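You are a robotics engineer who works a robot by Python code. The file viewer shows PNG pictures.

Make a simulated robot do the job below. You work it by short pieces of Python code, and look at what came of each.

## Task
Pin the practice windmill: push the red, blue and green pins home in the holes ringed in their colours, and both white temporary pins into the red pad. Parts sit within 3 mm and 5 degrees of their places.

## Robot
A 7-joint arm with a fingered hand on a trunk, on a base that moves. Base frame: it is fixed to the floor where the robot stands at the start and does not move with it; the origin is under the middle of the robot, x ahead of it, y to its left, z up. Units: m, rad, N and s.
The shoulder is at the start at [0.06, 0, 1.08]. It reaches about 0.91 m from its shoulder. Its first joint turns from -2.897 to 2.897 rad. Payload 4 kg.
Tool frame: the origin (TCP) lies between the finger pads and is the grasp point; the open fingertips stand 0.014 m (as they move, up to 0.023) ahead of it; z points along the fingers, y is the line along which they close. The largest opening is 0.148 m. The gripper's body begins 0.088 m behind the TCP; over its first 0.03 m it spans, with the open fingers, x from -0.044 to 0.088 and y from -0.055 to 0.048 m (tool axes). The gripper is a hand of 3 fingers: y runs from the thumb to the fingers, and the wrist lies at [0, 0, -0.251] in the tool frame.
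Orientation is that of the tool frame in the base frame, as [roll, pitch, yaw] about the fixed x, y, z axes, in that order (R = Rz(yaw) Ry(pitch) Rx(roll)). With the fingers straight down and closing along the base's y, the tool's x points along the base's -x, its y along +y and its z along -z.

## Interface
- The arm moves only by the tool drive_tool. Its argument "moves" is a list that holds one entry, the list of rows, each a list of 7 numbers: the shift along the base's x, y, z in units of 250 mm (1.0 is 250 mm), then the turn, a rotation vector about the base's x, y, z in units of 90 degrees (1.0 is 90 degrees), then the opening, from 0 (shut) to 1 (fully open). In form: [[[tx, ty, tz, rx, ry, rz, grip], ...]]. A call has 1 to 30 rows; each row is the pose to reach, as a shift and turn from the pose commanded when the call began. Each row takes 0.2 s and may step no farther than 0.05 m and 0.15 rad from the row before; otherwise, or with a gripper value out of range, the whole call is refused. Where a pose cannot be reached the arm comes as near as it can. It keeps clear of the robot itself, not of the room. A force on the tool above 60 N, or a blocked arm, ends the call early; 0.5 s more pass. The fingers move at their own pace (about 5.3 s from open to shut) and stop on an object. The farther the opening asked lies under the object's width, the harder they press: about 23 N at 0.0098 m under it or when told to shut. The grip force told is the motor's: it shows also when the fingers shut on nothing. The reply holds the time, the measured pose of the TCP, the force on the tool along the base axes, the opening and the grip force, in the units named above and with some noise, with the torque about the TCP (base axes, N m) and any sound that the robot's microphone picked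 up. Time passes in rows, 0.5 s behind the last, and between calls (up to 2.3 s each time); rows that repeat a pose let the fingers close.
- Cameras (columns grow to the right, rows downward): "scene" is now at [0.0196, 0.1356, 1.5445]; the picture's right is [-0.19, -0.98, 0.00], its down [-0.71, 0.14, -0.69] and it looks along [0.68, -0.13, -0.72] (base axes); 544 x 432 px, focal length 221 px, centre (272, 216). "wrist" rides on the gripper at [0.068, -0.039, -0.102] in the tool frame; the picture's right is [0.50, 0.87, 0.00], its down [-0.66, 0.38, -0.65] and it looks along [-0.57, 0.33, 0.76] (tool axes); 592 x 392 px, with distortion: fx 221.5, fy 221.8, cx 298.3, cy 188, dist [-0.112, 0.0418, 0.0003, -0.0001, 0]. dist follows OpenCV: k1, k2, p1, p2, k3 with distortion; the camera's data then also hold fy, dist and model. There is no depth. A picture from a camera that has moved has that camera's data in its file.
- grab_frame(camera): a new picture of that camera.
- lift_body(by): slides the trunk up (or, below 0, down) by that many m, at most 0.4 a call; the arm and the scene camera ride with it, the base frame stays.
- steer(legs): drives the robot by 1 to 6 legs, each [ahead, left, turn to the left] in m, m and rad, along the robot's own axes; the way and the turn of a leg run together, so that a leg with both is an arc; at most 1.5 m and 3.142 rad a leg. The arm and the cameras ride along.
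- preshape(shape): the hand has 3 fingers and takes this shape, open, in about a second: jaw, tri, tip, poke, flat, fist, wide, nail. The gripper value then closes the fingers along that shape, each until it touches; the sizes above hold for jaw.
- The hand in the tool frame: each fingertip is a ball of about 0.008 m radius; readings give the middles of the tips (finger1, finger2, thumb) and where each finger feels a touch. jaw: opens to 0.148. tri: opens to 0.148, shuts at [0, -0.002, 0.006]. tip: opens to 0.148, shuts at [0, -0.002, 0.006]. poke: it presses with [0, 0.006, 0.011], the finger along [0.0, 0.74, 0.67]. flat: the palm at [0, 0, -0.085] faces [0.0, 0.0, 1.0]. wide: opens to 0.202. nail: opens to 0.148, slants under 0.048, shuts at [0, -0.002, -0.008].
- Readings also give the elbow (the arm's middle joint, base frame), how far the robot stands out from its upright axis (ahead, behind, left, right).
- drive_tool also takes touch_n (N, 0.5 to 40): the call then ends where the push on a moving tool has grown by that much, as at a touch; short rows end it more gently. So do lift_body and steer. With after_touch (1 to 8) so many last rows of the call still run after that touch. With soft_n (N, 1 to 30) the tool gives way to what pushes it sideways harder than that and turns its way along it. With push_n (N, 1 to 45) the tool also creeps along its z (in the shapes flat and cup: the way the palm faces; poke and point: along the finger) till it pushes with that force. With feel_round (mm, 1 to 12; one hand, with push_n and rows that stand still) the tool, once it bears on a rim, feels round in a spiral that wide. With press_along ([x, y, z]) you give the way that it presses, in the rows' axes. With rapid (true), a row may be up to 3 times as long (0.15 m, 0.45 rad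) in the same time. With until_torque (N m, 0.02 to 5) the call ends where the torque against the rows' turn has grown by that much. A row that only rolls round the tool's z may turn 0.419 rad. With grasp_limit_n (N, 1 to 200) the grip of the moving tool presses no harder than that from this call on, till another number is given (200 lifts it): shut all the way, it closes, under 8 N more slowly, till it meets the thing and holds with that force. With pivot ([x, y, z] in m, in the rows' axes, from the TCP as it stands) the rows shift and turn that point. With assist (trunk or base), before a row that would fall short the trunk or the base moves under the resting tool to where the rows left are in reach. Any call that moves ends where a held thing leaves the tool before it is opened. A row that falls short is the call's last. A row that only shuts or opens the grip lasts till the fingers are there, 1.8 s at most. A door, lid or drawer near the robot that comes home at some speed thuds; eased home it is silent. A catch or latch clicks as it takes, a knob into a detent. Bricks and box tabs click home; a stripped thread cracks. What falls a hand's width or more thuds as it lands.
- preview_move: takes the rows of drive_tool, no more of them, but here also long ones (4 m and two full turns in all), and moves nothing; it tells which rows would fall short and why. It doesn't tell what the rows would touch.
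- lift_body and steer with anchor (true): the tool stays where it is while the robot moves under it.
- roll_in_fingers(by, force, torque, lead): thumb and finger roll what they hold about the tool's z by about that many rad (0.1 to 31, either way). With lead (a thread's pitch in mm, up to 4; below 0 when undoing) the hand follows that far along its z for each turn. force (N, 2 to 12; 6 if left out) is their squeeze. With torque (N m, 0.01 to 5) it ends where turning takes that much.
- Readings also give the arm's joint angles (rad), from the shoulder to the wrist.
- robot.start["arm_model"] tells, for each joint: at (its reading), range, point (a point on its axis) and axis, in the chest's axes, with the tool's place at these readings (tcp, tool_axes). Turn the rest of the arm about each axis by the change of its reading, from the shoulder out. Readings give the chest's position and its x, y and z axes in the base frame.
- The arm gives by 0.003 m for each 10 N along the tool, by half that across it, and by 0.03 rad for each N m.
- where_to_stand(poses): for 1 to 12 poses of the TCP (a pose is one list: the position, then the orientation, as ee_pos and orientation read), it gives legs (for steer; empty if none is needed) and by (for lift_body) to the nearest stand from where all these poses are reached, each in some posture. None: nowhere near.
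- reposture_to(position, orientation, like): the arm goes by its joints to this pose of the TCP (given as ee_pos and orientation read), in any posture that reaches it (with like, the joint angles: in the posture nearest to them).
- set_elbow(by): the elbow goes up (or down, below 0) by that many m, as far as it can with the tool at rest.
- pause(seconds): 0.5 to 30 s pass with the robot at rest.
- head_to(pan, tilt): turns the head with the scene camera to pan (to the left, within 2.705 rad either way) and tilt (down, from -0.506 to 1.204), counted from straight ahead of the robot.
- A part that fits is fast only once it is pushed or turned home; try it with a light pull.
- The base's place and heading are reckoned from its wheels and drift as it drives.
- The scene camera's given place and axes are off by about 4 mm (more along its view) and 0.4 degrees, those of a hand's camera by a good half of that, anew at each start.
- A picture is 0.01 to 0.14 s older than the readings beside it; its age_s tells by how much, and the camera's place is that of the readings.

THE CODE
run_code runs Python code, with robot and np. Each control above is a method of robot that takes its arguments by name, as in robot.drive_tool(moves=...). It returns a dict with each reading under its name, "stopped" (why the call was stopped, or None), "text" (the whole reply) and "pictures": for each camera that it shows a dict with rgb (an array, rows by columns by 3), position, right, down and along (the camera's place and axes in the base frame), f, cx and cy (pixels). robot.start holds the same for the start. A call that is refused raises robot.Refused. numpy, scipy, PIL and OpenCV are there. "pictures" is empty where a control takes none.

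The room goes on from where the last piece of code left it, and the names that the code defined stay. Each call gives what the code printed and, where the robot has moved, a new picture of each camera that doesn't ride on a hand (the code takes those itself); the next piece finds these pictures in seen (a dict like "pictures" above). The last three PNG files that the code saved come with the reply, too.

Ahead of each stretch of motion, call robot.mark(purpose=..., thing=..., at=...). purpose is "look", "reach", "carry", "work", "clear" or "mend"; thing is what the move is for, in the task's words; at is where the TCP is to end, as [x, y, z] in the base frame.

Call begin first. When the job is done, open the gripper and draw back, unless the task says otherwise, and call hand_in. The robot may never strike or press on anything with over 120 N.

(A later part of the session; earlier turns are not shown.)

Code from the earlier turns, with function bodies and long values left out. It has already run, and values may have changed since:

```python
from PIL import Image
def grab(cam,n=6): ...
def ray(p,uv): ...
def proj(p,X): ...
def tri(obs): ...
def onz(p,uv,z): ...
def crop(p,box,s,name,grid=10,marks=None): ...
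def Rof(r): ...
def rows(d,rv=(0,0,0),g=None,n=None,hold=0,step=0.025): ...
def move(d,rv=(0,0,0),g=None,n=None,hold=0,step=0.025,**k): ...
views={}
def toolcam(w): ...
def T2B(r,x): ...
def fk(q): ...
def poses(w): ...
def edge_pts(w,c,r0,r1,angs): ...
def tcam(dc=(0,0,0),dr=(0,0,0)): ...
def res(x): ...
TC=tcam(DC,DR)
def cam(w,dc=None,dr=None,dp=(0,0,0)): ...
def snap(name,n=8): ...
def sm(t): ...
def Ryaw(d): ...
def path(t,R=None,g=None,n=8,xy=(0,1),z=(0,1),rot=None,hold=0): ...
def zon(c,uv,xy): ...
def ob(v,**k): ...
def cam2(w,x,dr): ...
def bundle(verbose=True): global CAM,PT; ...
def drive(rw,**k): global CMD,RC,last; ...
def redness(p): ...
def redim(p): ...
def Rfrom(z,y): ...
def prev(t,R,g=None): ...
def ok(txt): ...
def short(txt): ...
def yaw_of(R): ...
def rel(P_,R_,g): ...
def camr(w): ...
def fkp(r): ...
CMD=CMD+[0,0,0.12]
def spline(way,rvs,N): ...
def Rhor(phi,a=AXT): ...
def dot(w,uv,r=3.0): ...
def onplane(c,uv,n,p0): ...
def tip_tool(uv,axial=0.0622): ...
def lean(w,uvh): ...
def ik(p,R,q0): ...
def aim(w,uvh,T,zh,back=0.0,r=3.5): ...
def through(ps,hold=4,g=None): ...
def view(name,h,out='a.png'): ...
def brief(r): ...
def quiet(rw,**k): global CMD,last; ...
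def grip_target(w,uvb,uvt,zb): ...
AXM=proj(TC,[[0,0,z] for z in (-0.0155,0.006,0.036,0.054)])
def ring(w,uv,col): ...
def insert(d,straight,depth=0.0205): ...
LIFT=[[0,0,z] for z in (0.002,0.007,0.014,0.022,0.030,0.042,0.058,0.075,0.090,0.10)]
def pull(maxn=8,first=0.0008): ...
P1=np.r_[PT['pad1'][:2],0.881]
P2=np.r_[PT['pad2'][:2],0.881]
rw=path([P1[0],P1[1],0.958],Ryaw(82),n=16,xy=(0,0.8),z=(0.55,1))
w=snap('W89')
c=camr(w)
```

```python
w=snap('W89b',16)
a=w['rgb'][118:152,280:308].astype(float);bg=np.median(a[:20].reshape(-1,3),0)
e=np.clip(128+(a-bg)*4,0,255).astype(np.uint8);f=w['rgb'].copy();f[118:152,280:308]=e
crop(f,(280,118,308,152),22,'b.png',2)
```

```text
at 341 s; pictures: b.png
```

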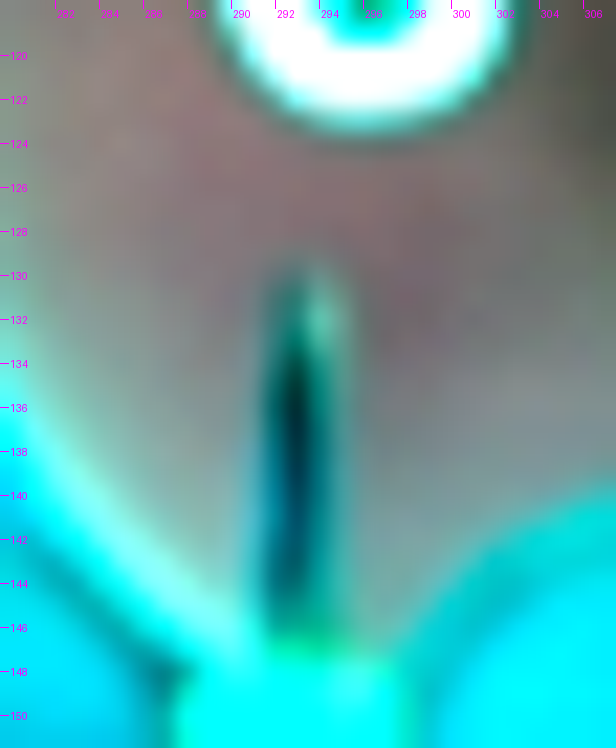

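```python
T=onz(TC,(293.5,130.2),0.054);print(T)
d=aim(w,(296.3,117.0),T,0.881,0.002)
robot.mark(purpose='carry',thing='second white temporary pin',at=[float(x) for x in CMD+d])
r=drive(path(CMD+d,n=5,xy=(0,0.6)))
w=snap('W90');c=camr(w)
print(c['tcp'],proj(c,P1))
crop(w,(265,105,325,165),12,'a.png',5,[proj(TC,T)])
crop(w,(250,100,340,210),8,'b.png',5,list(AXM))
```

```text
[-0.0016 -0.0003  0.054 ]
hole px [296.3004 117.031 ] tip px [293.5 130.2] hole [0.6147 0.0875 0.881 ] d [-0.0009 -0.0029 -0.0196]
clock: 342.2 | ee_pos: [0.613, 0.0857, 0.9385] | contact_force: [0.4, 0.4, 0.4] | torque: [0.0, -0.02, -0.01] | opening: 0.0107 | gripper_force: 4.9 | touch: [[0.0047, 0.002, 0.0052], [-0.0064, 0.0031, 0.006], [-0.0004, -0.0074, 0.0046]] | joint angles: [-0.833, 0.791, -1.168, 1.806, -2.323, -1.122, -0.487]
CMD [0.6141 0.0842 0.9384] fk [0.6137 0.0852 0.9381]
[0.6141 0.085  0.9379] [293.1568 128.7691]
at 342 s; pictures: scene, a.png, b.png
```

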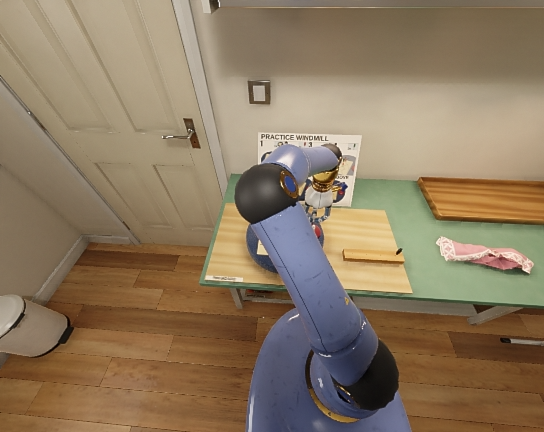

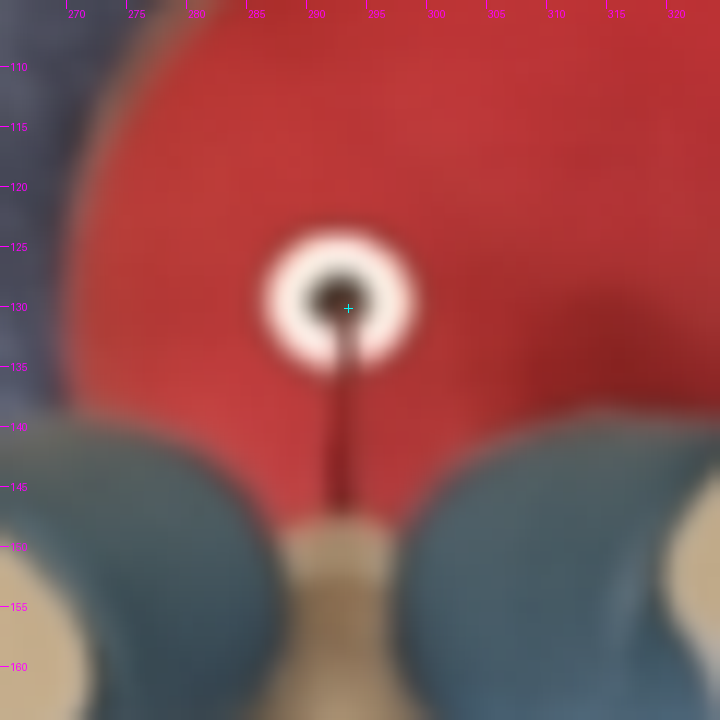

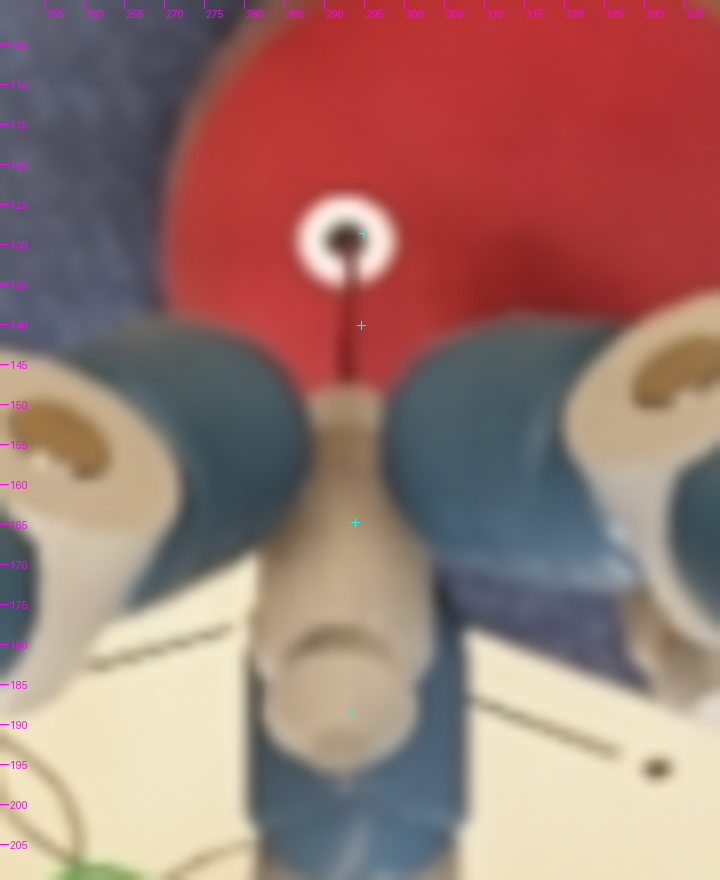

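```python
d=aim(w,(292.8,129.6),T,0.881,0)
robot.mark(purpose='work',thing='second white temporary pin',at=[float(x) for x in CMD+d+[0,0,-0.0205]])
r=insert(d,[0,0,0],0.0205)
print(r['text'])
w=snap('W91');c=camr(w);print(c['tcp'])
crop(w,(250,110,340,210),8,'b.png',5,list(AXM)+[proj(c,P1)])
Image.fromarray(w['rgb']).resize((1184,784),Image.BICUBIC).save('a.png')
```

```text
hole px [292.8383 129.8925] tip px [293.5 130.2] hole [0.6149 0.0881 0.881 ] d [ 0.0001  0.0013 -0.0029]
t 347.0 cmd [0.6142 0.0855 0.915 ] fkz 0.9153 F [-0.29, -0.01, 3.21] grip 4.9 snap None
clock: 347.0
ee_pos: [0.6129, 0.0867, 0.9143]
orientation: [-3.14, 0.004, -1.71]
contact_force: [0.8, 0.5, 2.8]
mean force: [-0.29, -0.01, 3.21]
torque: [-0.03, 0.0, 0.01]
opening: 0.0109
gripper_force: 4.9
shape: tip
fingertips: [[0.0107, 0.0053, 0.0042], [-0.0105, 0.0062, 0.0057], [-0.0001, -0.0133, 0.0055]]
touch: [[0.0038, 0.0017, 0.005], [-0.006, 0.0034, 0.0061], [-0.0004, -0.0074, 0.0045]]
joint angles: [-0.812, 0.822, -1.127, 1.822, -2.285, -1.079, -0.506]
elbow: [0.357, 0.2439, 1.2959]
joints allow a turn about the tool's z of: [3.665, -2.793]
trunk travel left (down, up): [-0.515, 0.075]
robot x, y, heading: [0.0995, 0.0767, -0.001]
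stands out: [0.574, 0.346, 0.329, 0.323]
chest position: [0.099, 0.0778, 1.0799]
chest axes: [[1.0, -0.0009, 0.0001], [0.0009, 1.0, -0.0001], [-0.0001, 0.0001, 1.0]]
head pan, tilt: [-0.002, 0.878]
heard: snap
[0.6142 0.0864 0.9148]
at 347 s; pictures: scene, b.png, a.png
```

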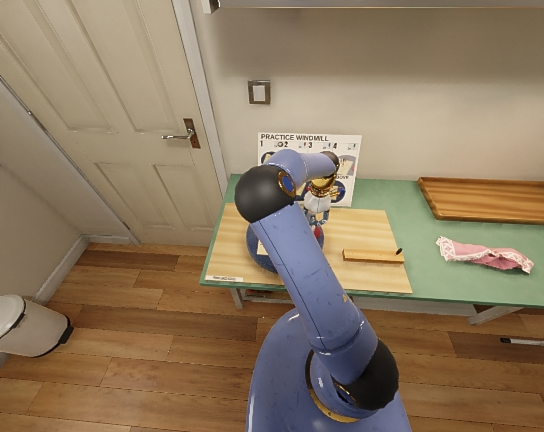

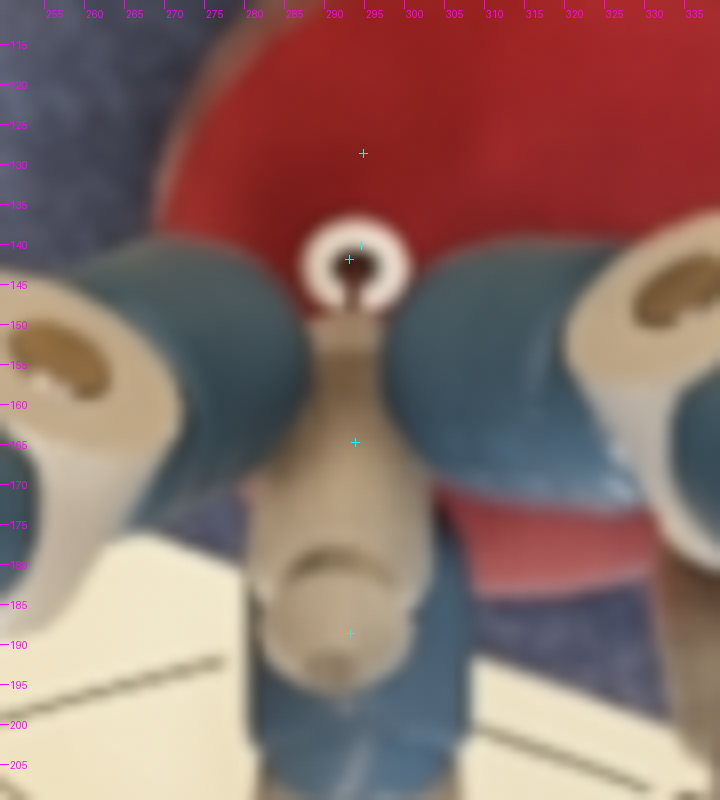

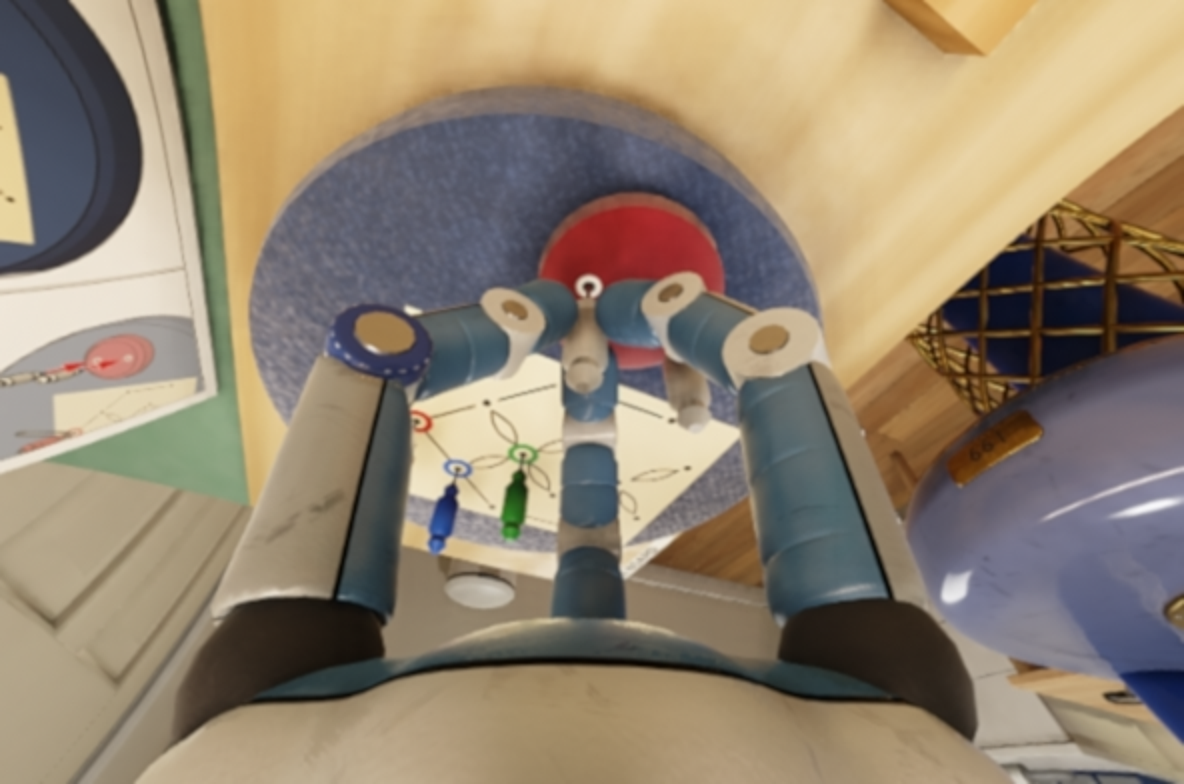

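```python
robot.mark(purpose='work',thing='second white temporary pin',at=[float(x) for x in CMD+[0,0,0.003]])
r,tot=pull(first=0.0012);print(tot)
w=snap('W92');c=camr(w);print(c['tcp'])
crop(w,(250,110,340,210),8,'b.png',5,list(AXM)+[proj(c,P1)])
```

```text
t 348.5 cmd [0.6142 0.0855 0.9162] fkz 0.9153 F [-0.13, 0.05, 1.15] grip 5.1 None None
t 349.8 cmd [0.6142 0.0855 0.917 ] fkz 0.9164 F [-0.22, -0.22, -0.92] grip 4.9 None None
0.0020599999999999998
[0.6144 0.0864 0.9156]
at 350 s; pictures: scene, b.png
```

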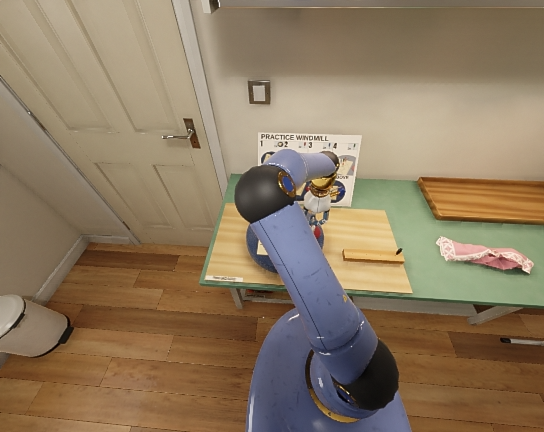

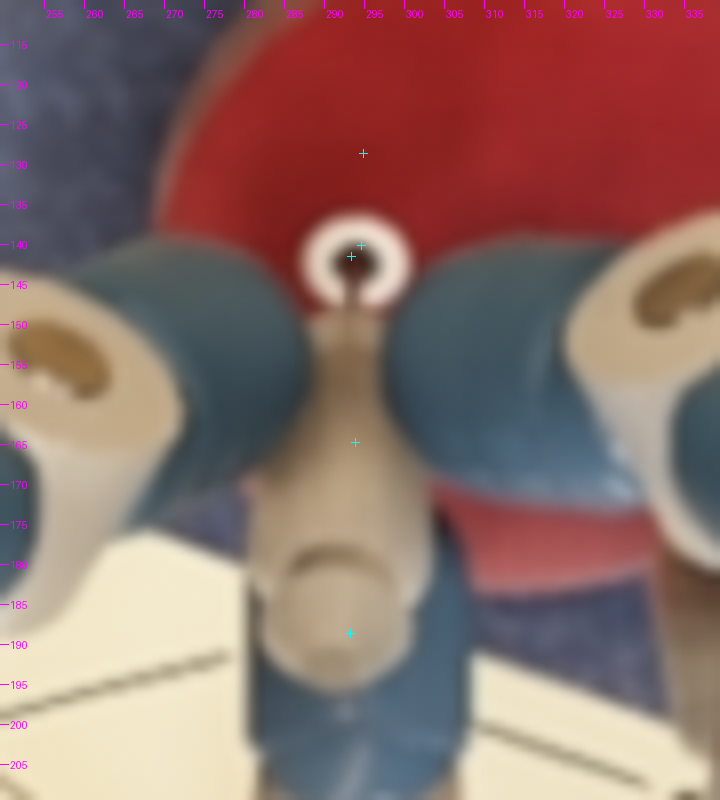

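```python
robot.mark(purpose='work',thing='second white temporary pin',at=[float(x) for x in CMD+[0,0,-0.0025]])
r=quiet(through([[0,0,-0.0013],[0,0,-0.0025]],3))
robot.mark(purpose='clear',thing='second white temporary pin',at=[float(x) for x in CMD+[0,0,0.06]])
r=quiet(through([[0,0,0]],0,g=0.16)+path(CMD+[0,0,0.06],g=0.16,n=5))
w=snap('W93');c=camr(w);print(c['tcp'])
crop(w,(260,80,380,210),6,'b.png',5,[proj(c,P2),proj(c,P2+[0,0,0.0515]),proj(c,P1),proj(c,P1+[0,0,0.0515])])
Image.fromarray(w['rgb']).resize((1184,784),Image.BICUBIC).save('a.png')
```

```text
t 350.9 cmd [0.6142 0.0855 0.9145] fkz 0.9153 F [-0.36, 0.28, 3.11] grip 4.7 None None
t 353.3 cmd [0.6142 0.0855 0.9745] fkz 0.9751 F None grip 0.0 None None
[0.6134 0.0852 0.9746]
at 353 s; pictures: scene, b.png, a.png
```

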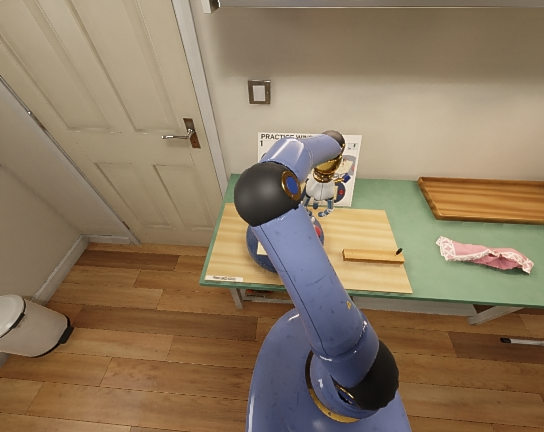

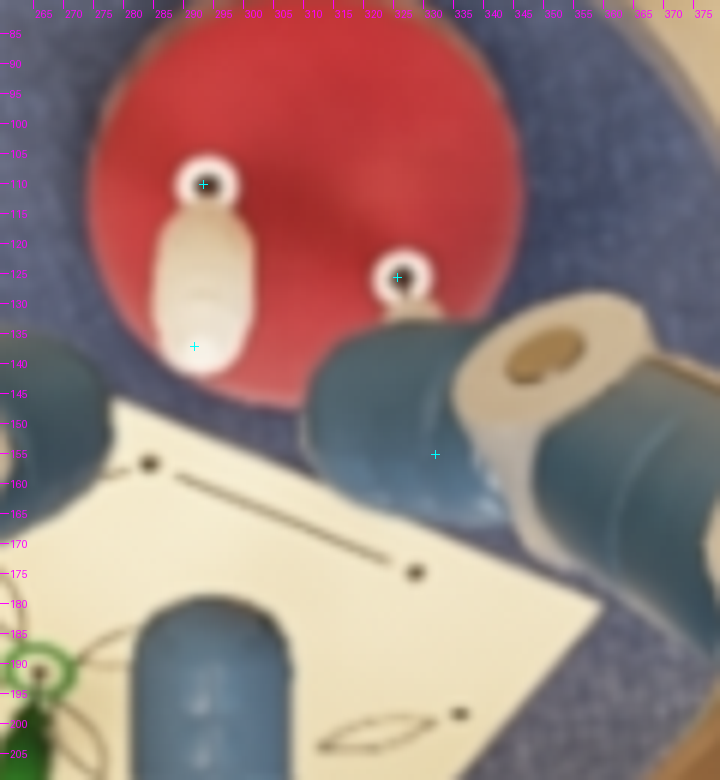

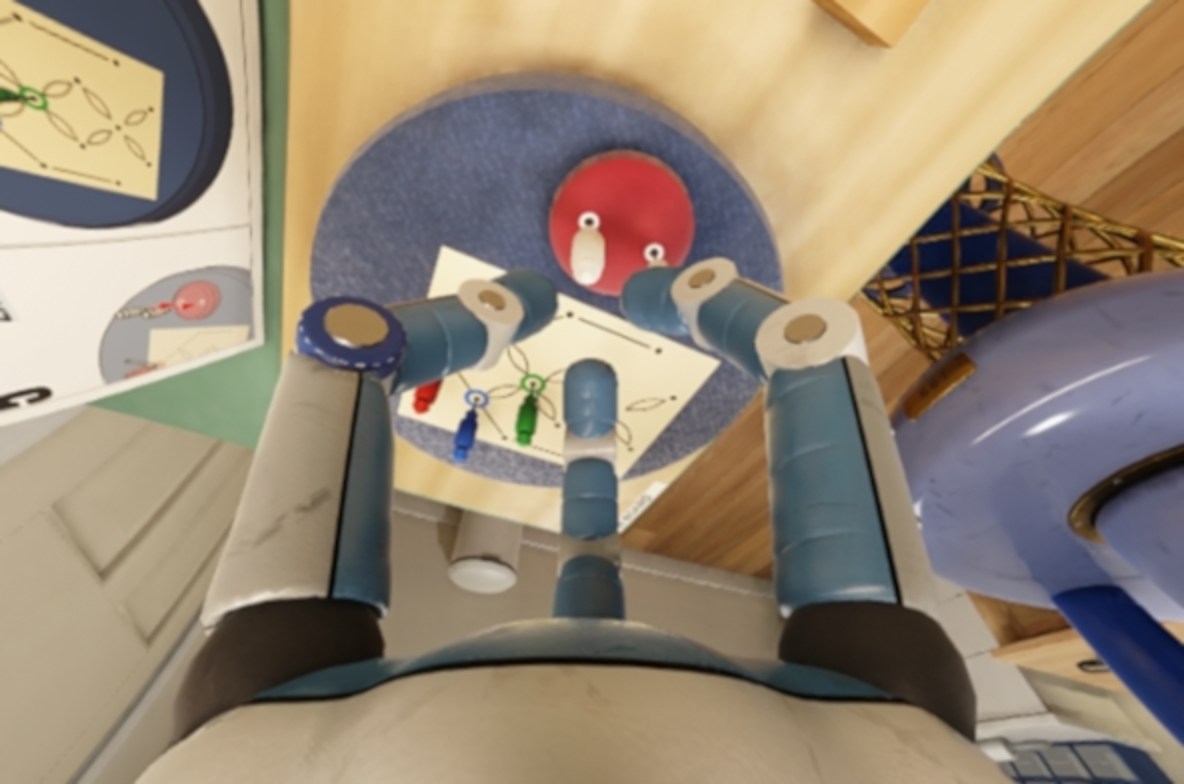

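```python
tgt=[0.585,0.10,1.06]
rw=path(tgt,g=1.0,n=12,xy=(0.1,1),z=(0,1))
pv=robot.preview_move(moves=[rw])['text'];print(pv)
if 'every row is in reach' in pv:
    robot.mark(purpose='clear',thing='practice windmill',at=tgt)
    r=drive(rw)
    w=snap('W94',12);c=camr(w);print(c['tcp'])
    HS={'red':[0.6663,0.2064,0.859],'blue':[0.6386,0.2381,0.859],'green':[0.6068,0.2105,0.859],'w1':P2,'w2':P1}
    mk=[]
    for k,h in HS.items():
        mk+= [proj(c,np.array(h)),proj(c,np.array(h)+[0,0,0.0515])];print(k,mk[-2],mk[-1])
    mk=np.array(mk);lo=(mk.min(0)-20).astype(int);hi=(mk.max(0)+20).astype(int)
    crop(w,(int(lo[0]),int(lo[1]),int(hi[0]),int(hi[1])),7,'b.png',10,mk)
    Image.fromarray(w['rgb']).resize((1184,784),Image.BICUBIC).save('a.png')
```

```text
every row is in reach
fingertips at the last pose, as now bent (base frame): [[0.573, 0.085, 1.052], [0.577, 0.118, 1.053], [0.603, 0.098, 1.053]]
clock: 356.0 | ee_pos: [0.5855, 0.1008, 1.0595] | contact_force: [0.7, 1.1, -0.2] | torque: [0.0, 0.01, 0.02] | opening: 0.1477 | gripper_force: 0.1 | joint angles: [-1.047, 0.607, -1.405, 1.731, -2.52, -1.346, -0.34]
CMD [0.585 0.1   1.06 ] fk [0.5853 0.1012 1.0593]
[0.5855 0.1008 1.0591]
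red [219.8351 127.2367] [208.8799 144.7397]
blue [233.6613 150.2286] [225.3781 169.3807]
green [257.5148 142.4518] [251.9821 161.2147]
w1 [303.6243  75.4596] [304.4296  88.2586]
w2 [277.2471  61.8706] [272.9509  72.491 ]
at 356 s; pictures: scene, b.png, a.png
```

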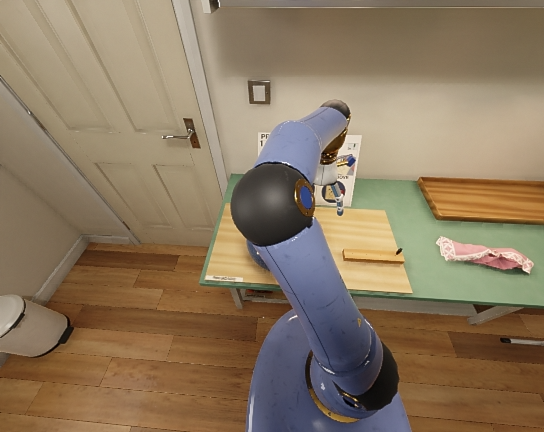

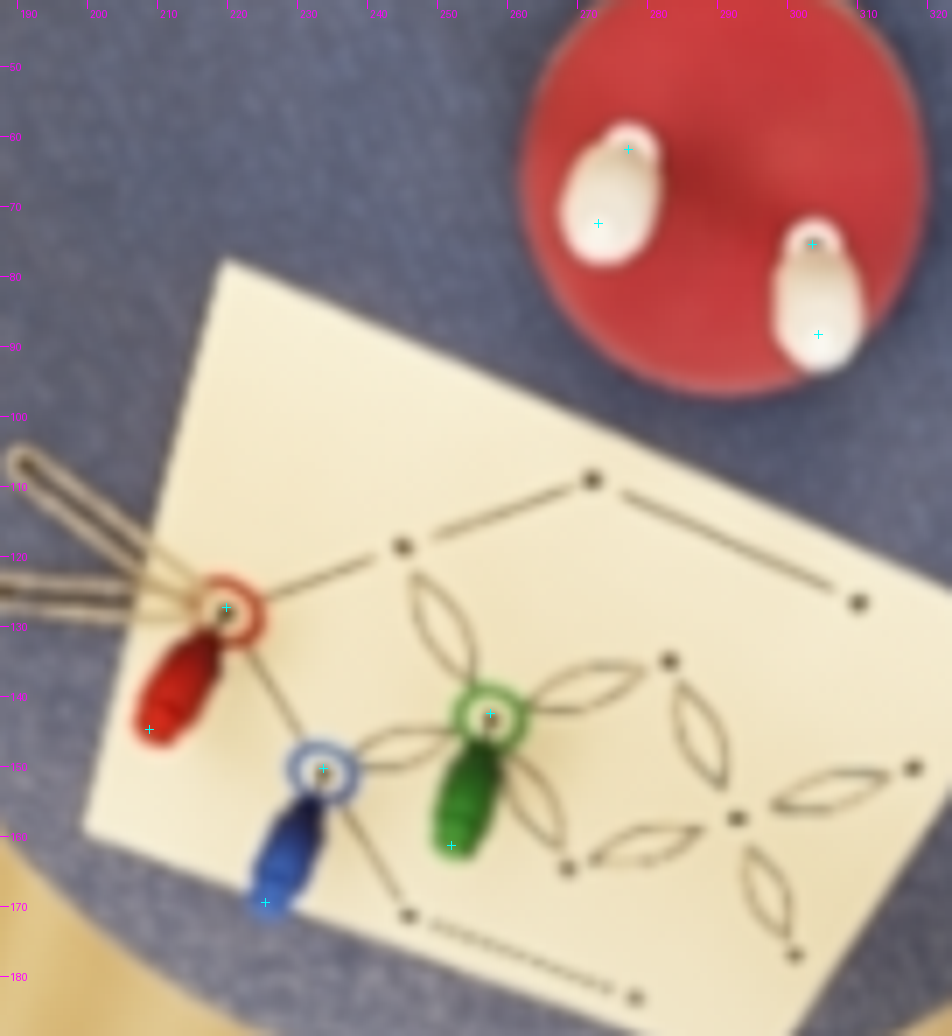

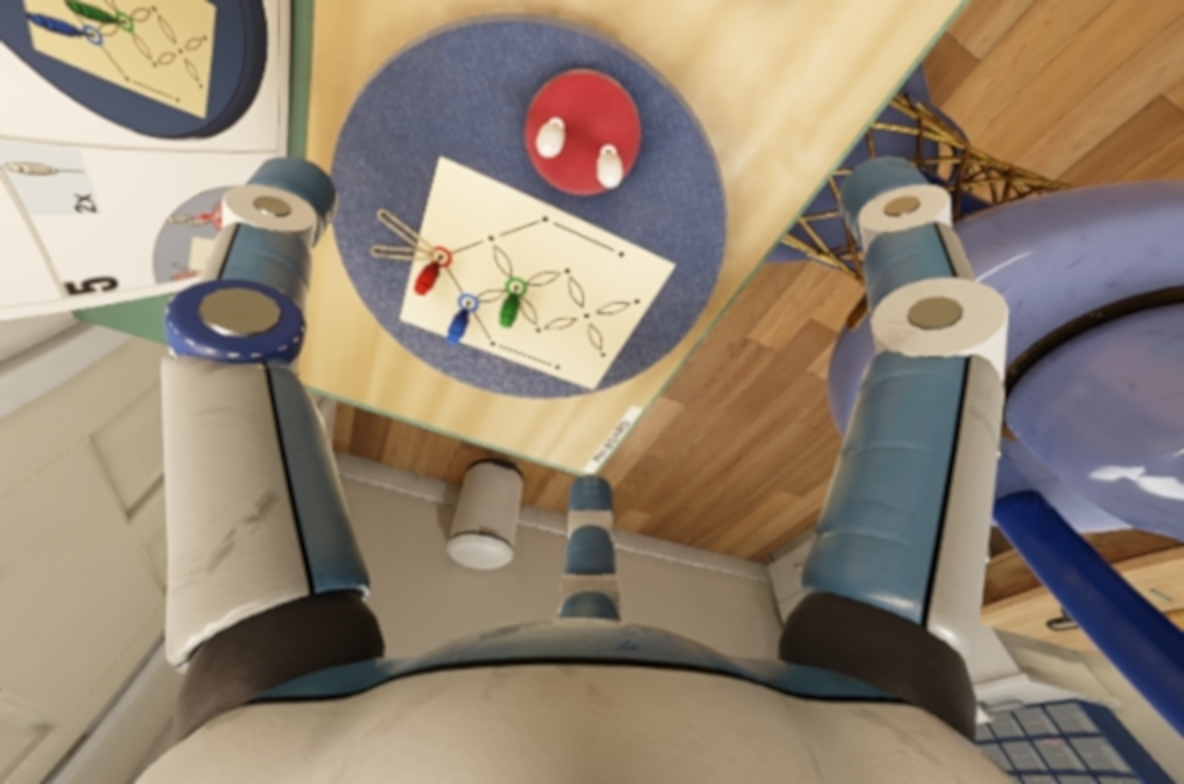

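```python
for nm,fn,box in (('W91','a.png',(190,170,370,290)),('W93','b.png',(190,160,300,245)),('W88','c.png',(310,0,560,170))):
    w_=views[nm];c_=camr(w_);mk=[]
    for k,h in HS.items(): mk+=[proj(c_,np.array(h)),proj(c_,np.array(h)+[0,0,0.0515])]
    crop(w_,box,1000/(box[2]-box[0]),fn,10,mk)
```

```text
at 356 s; pictures: a.png, b.png, c.png
```

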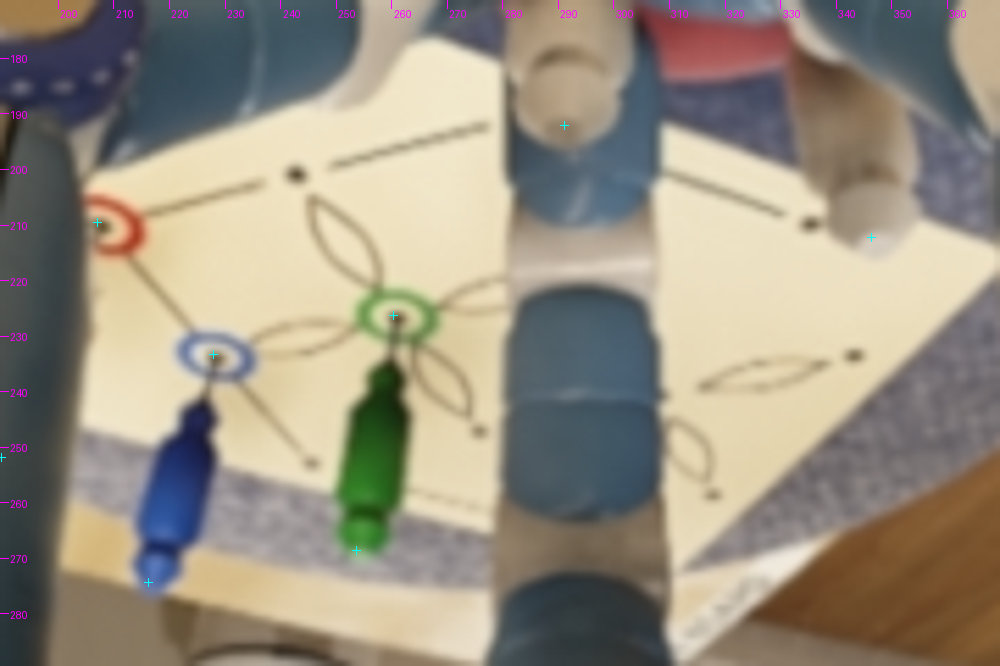

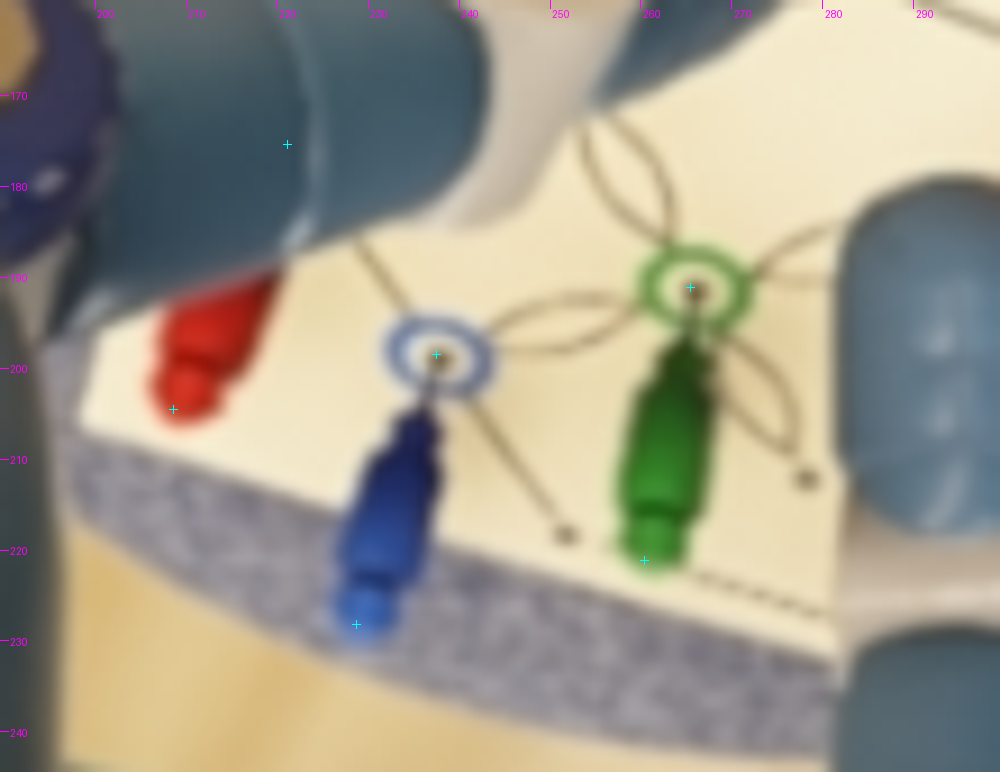

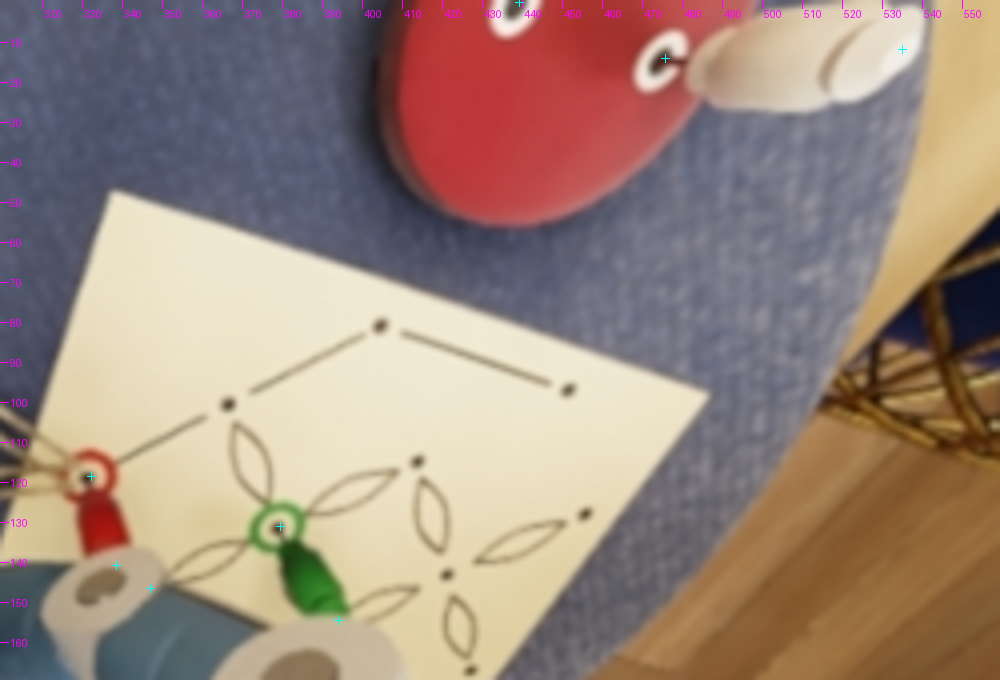

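Request:
hand_in()

```text
Handed in.
```

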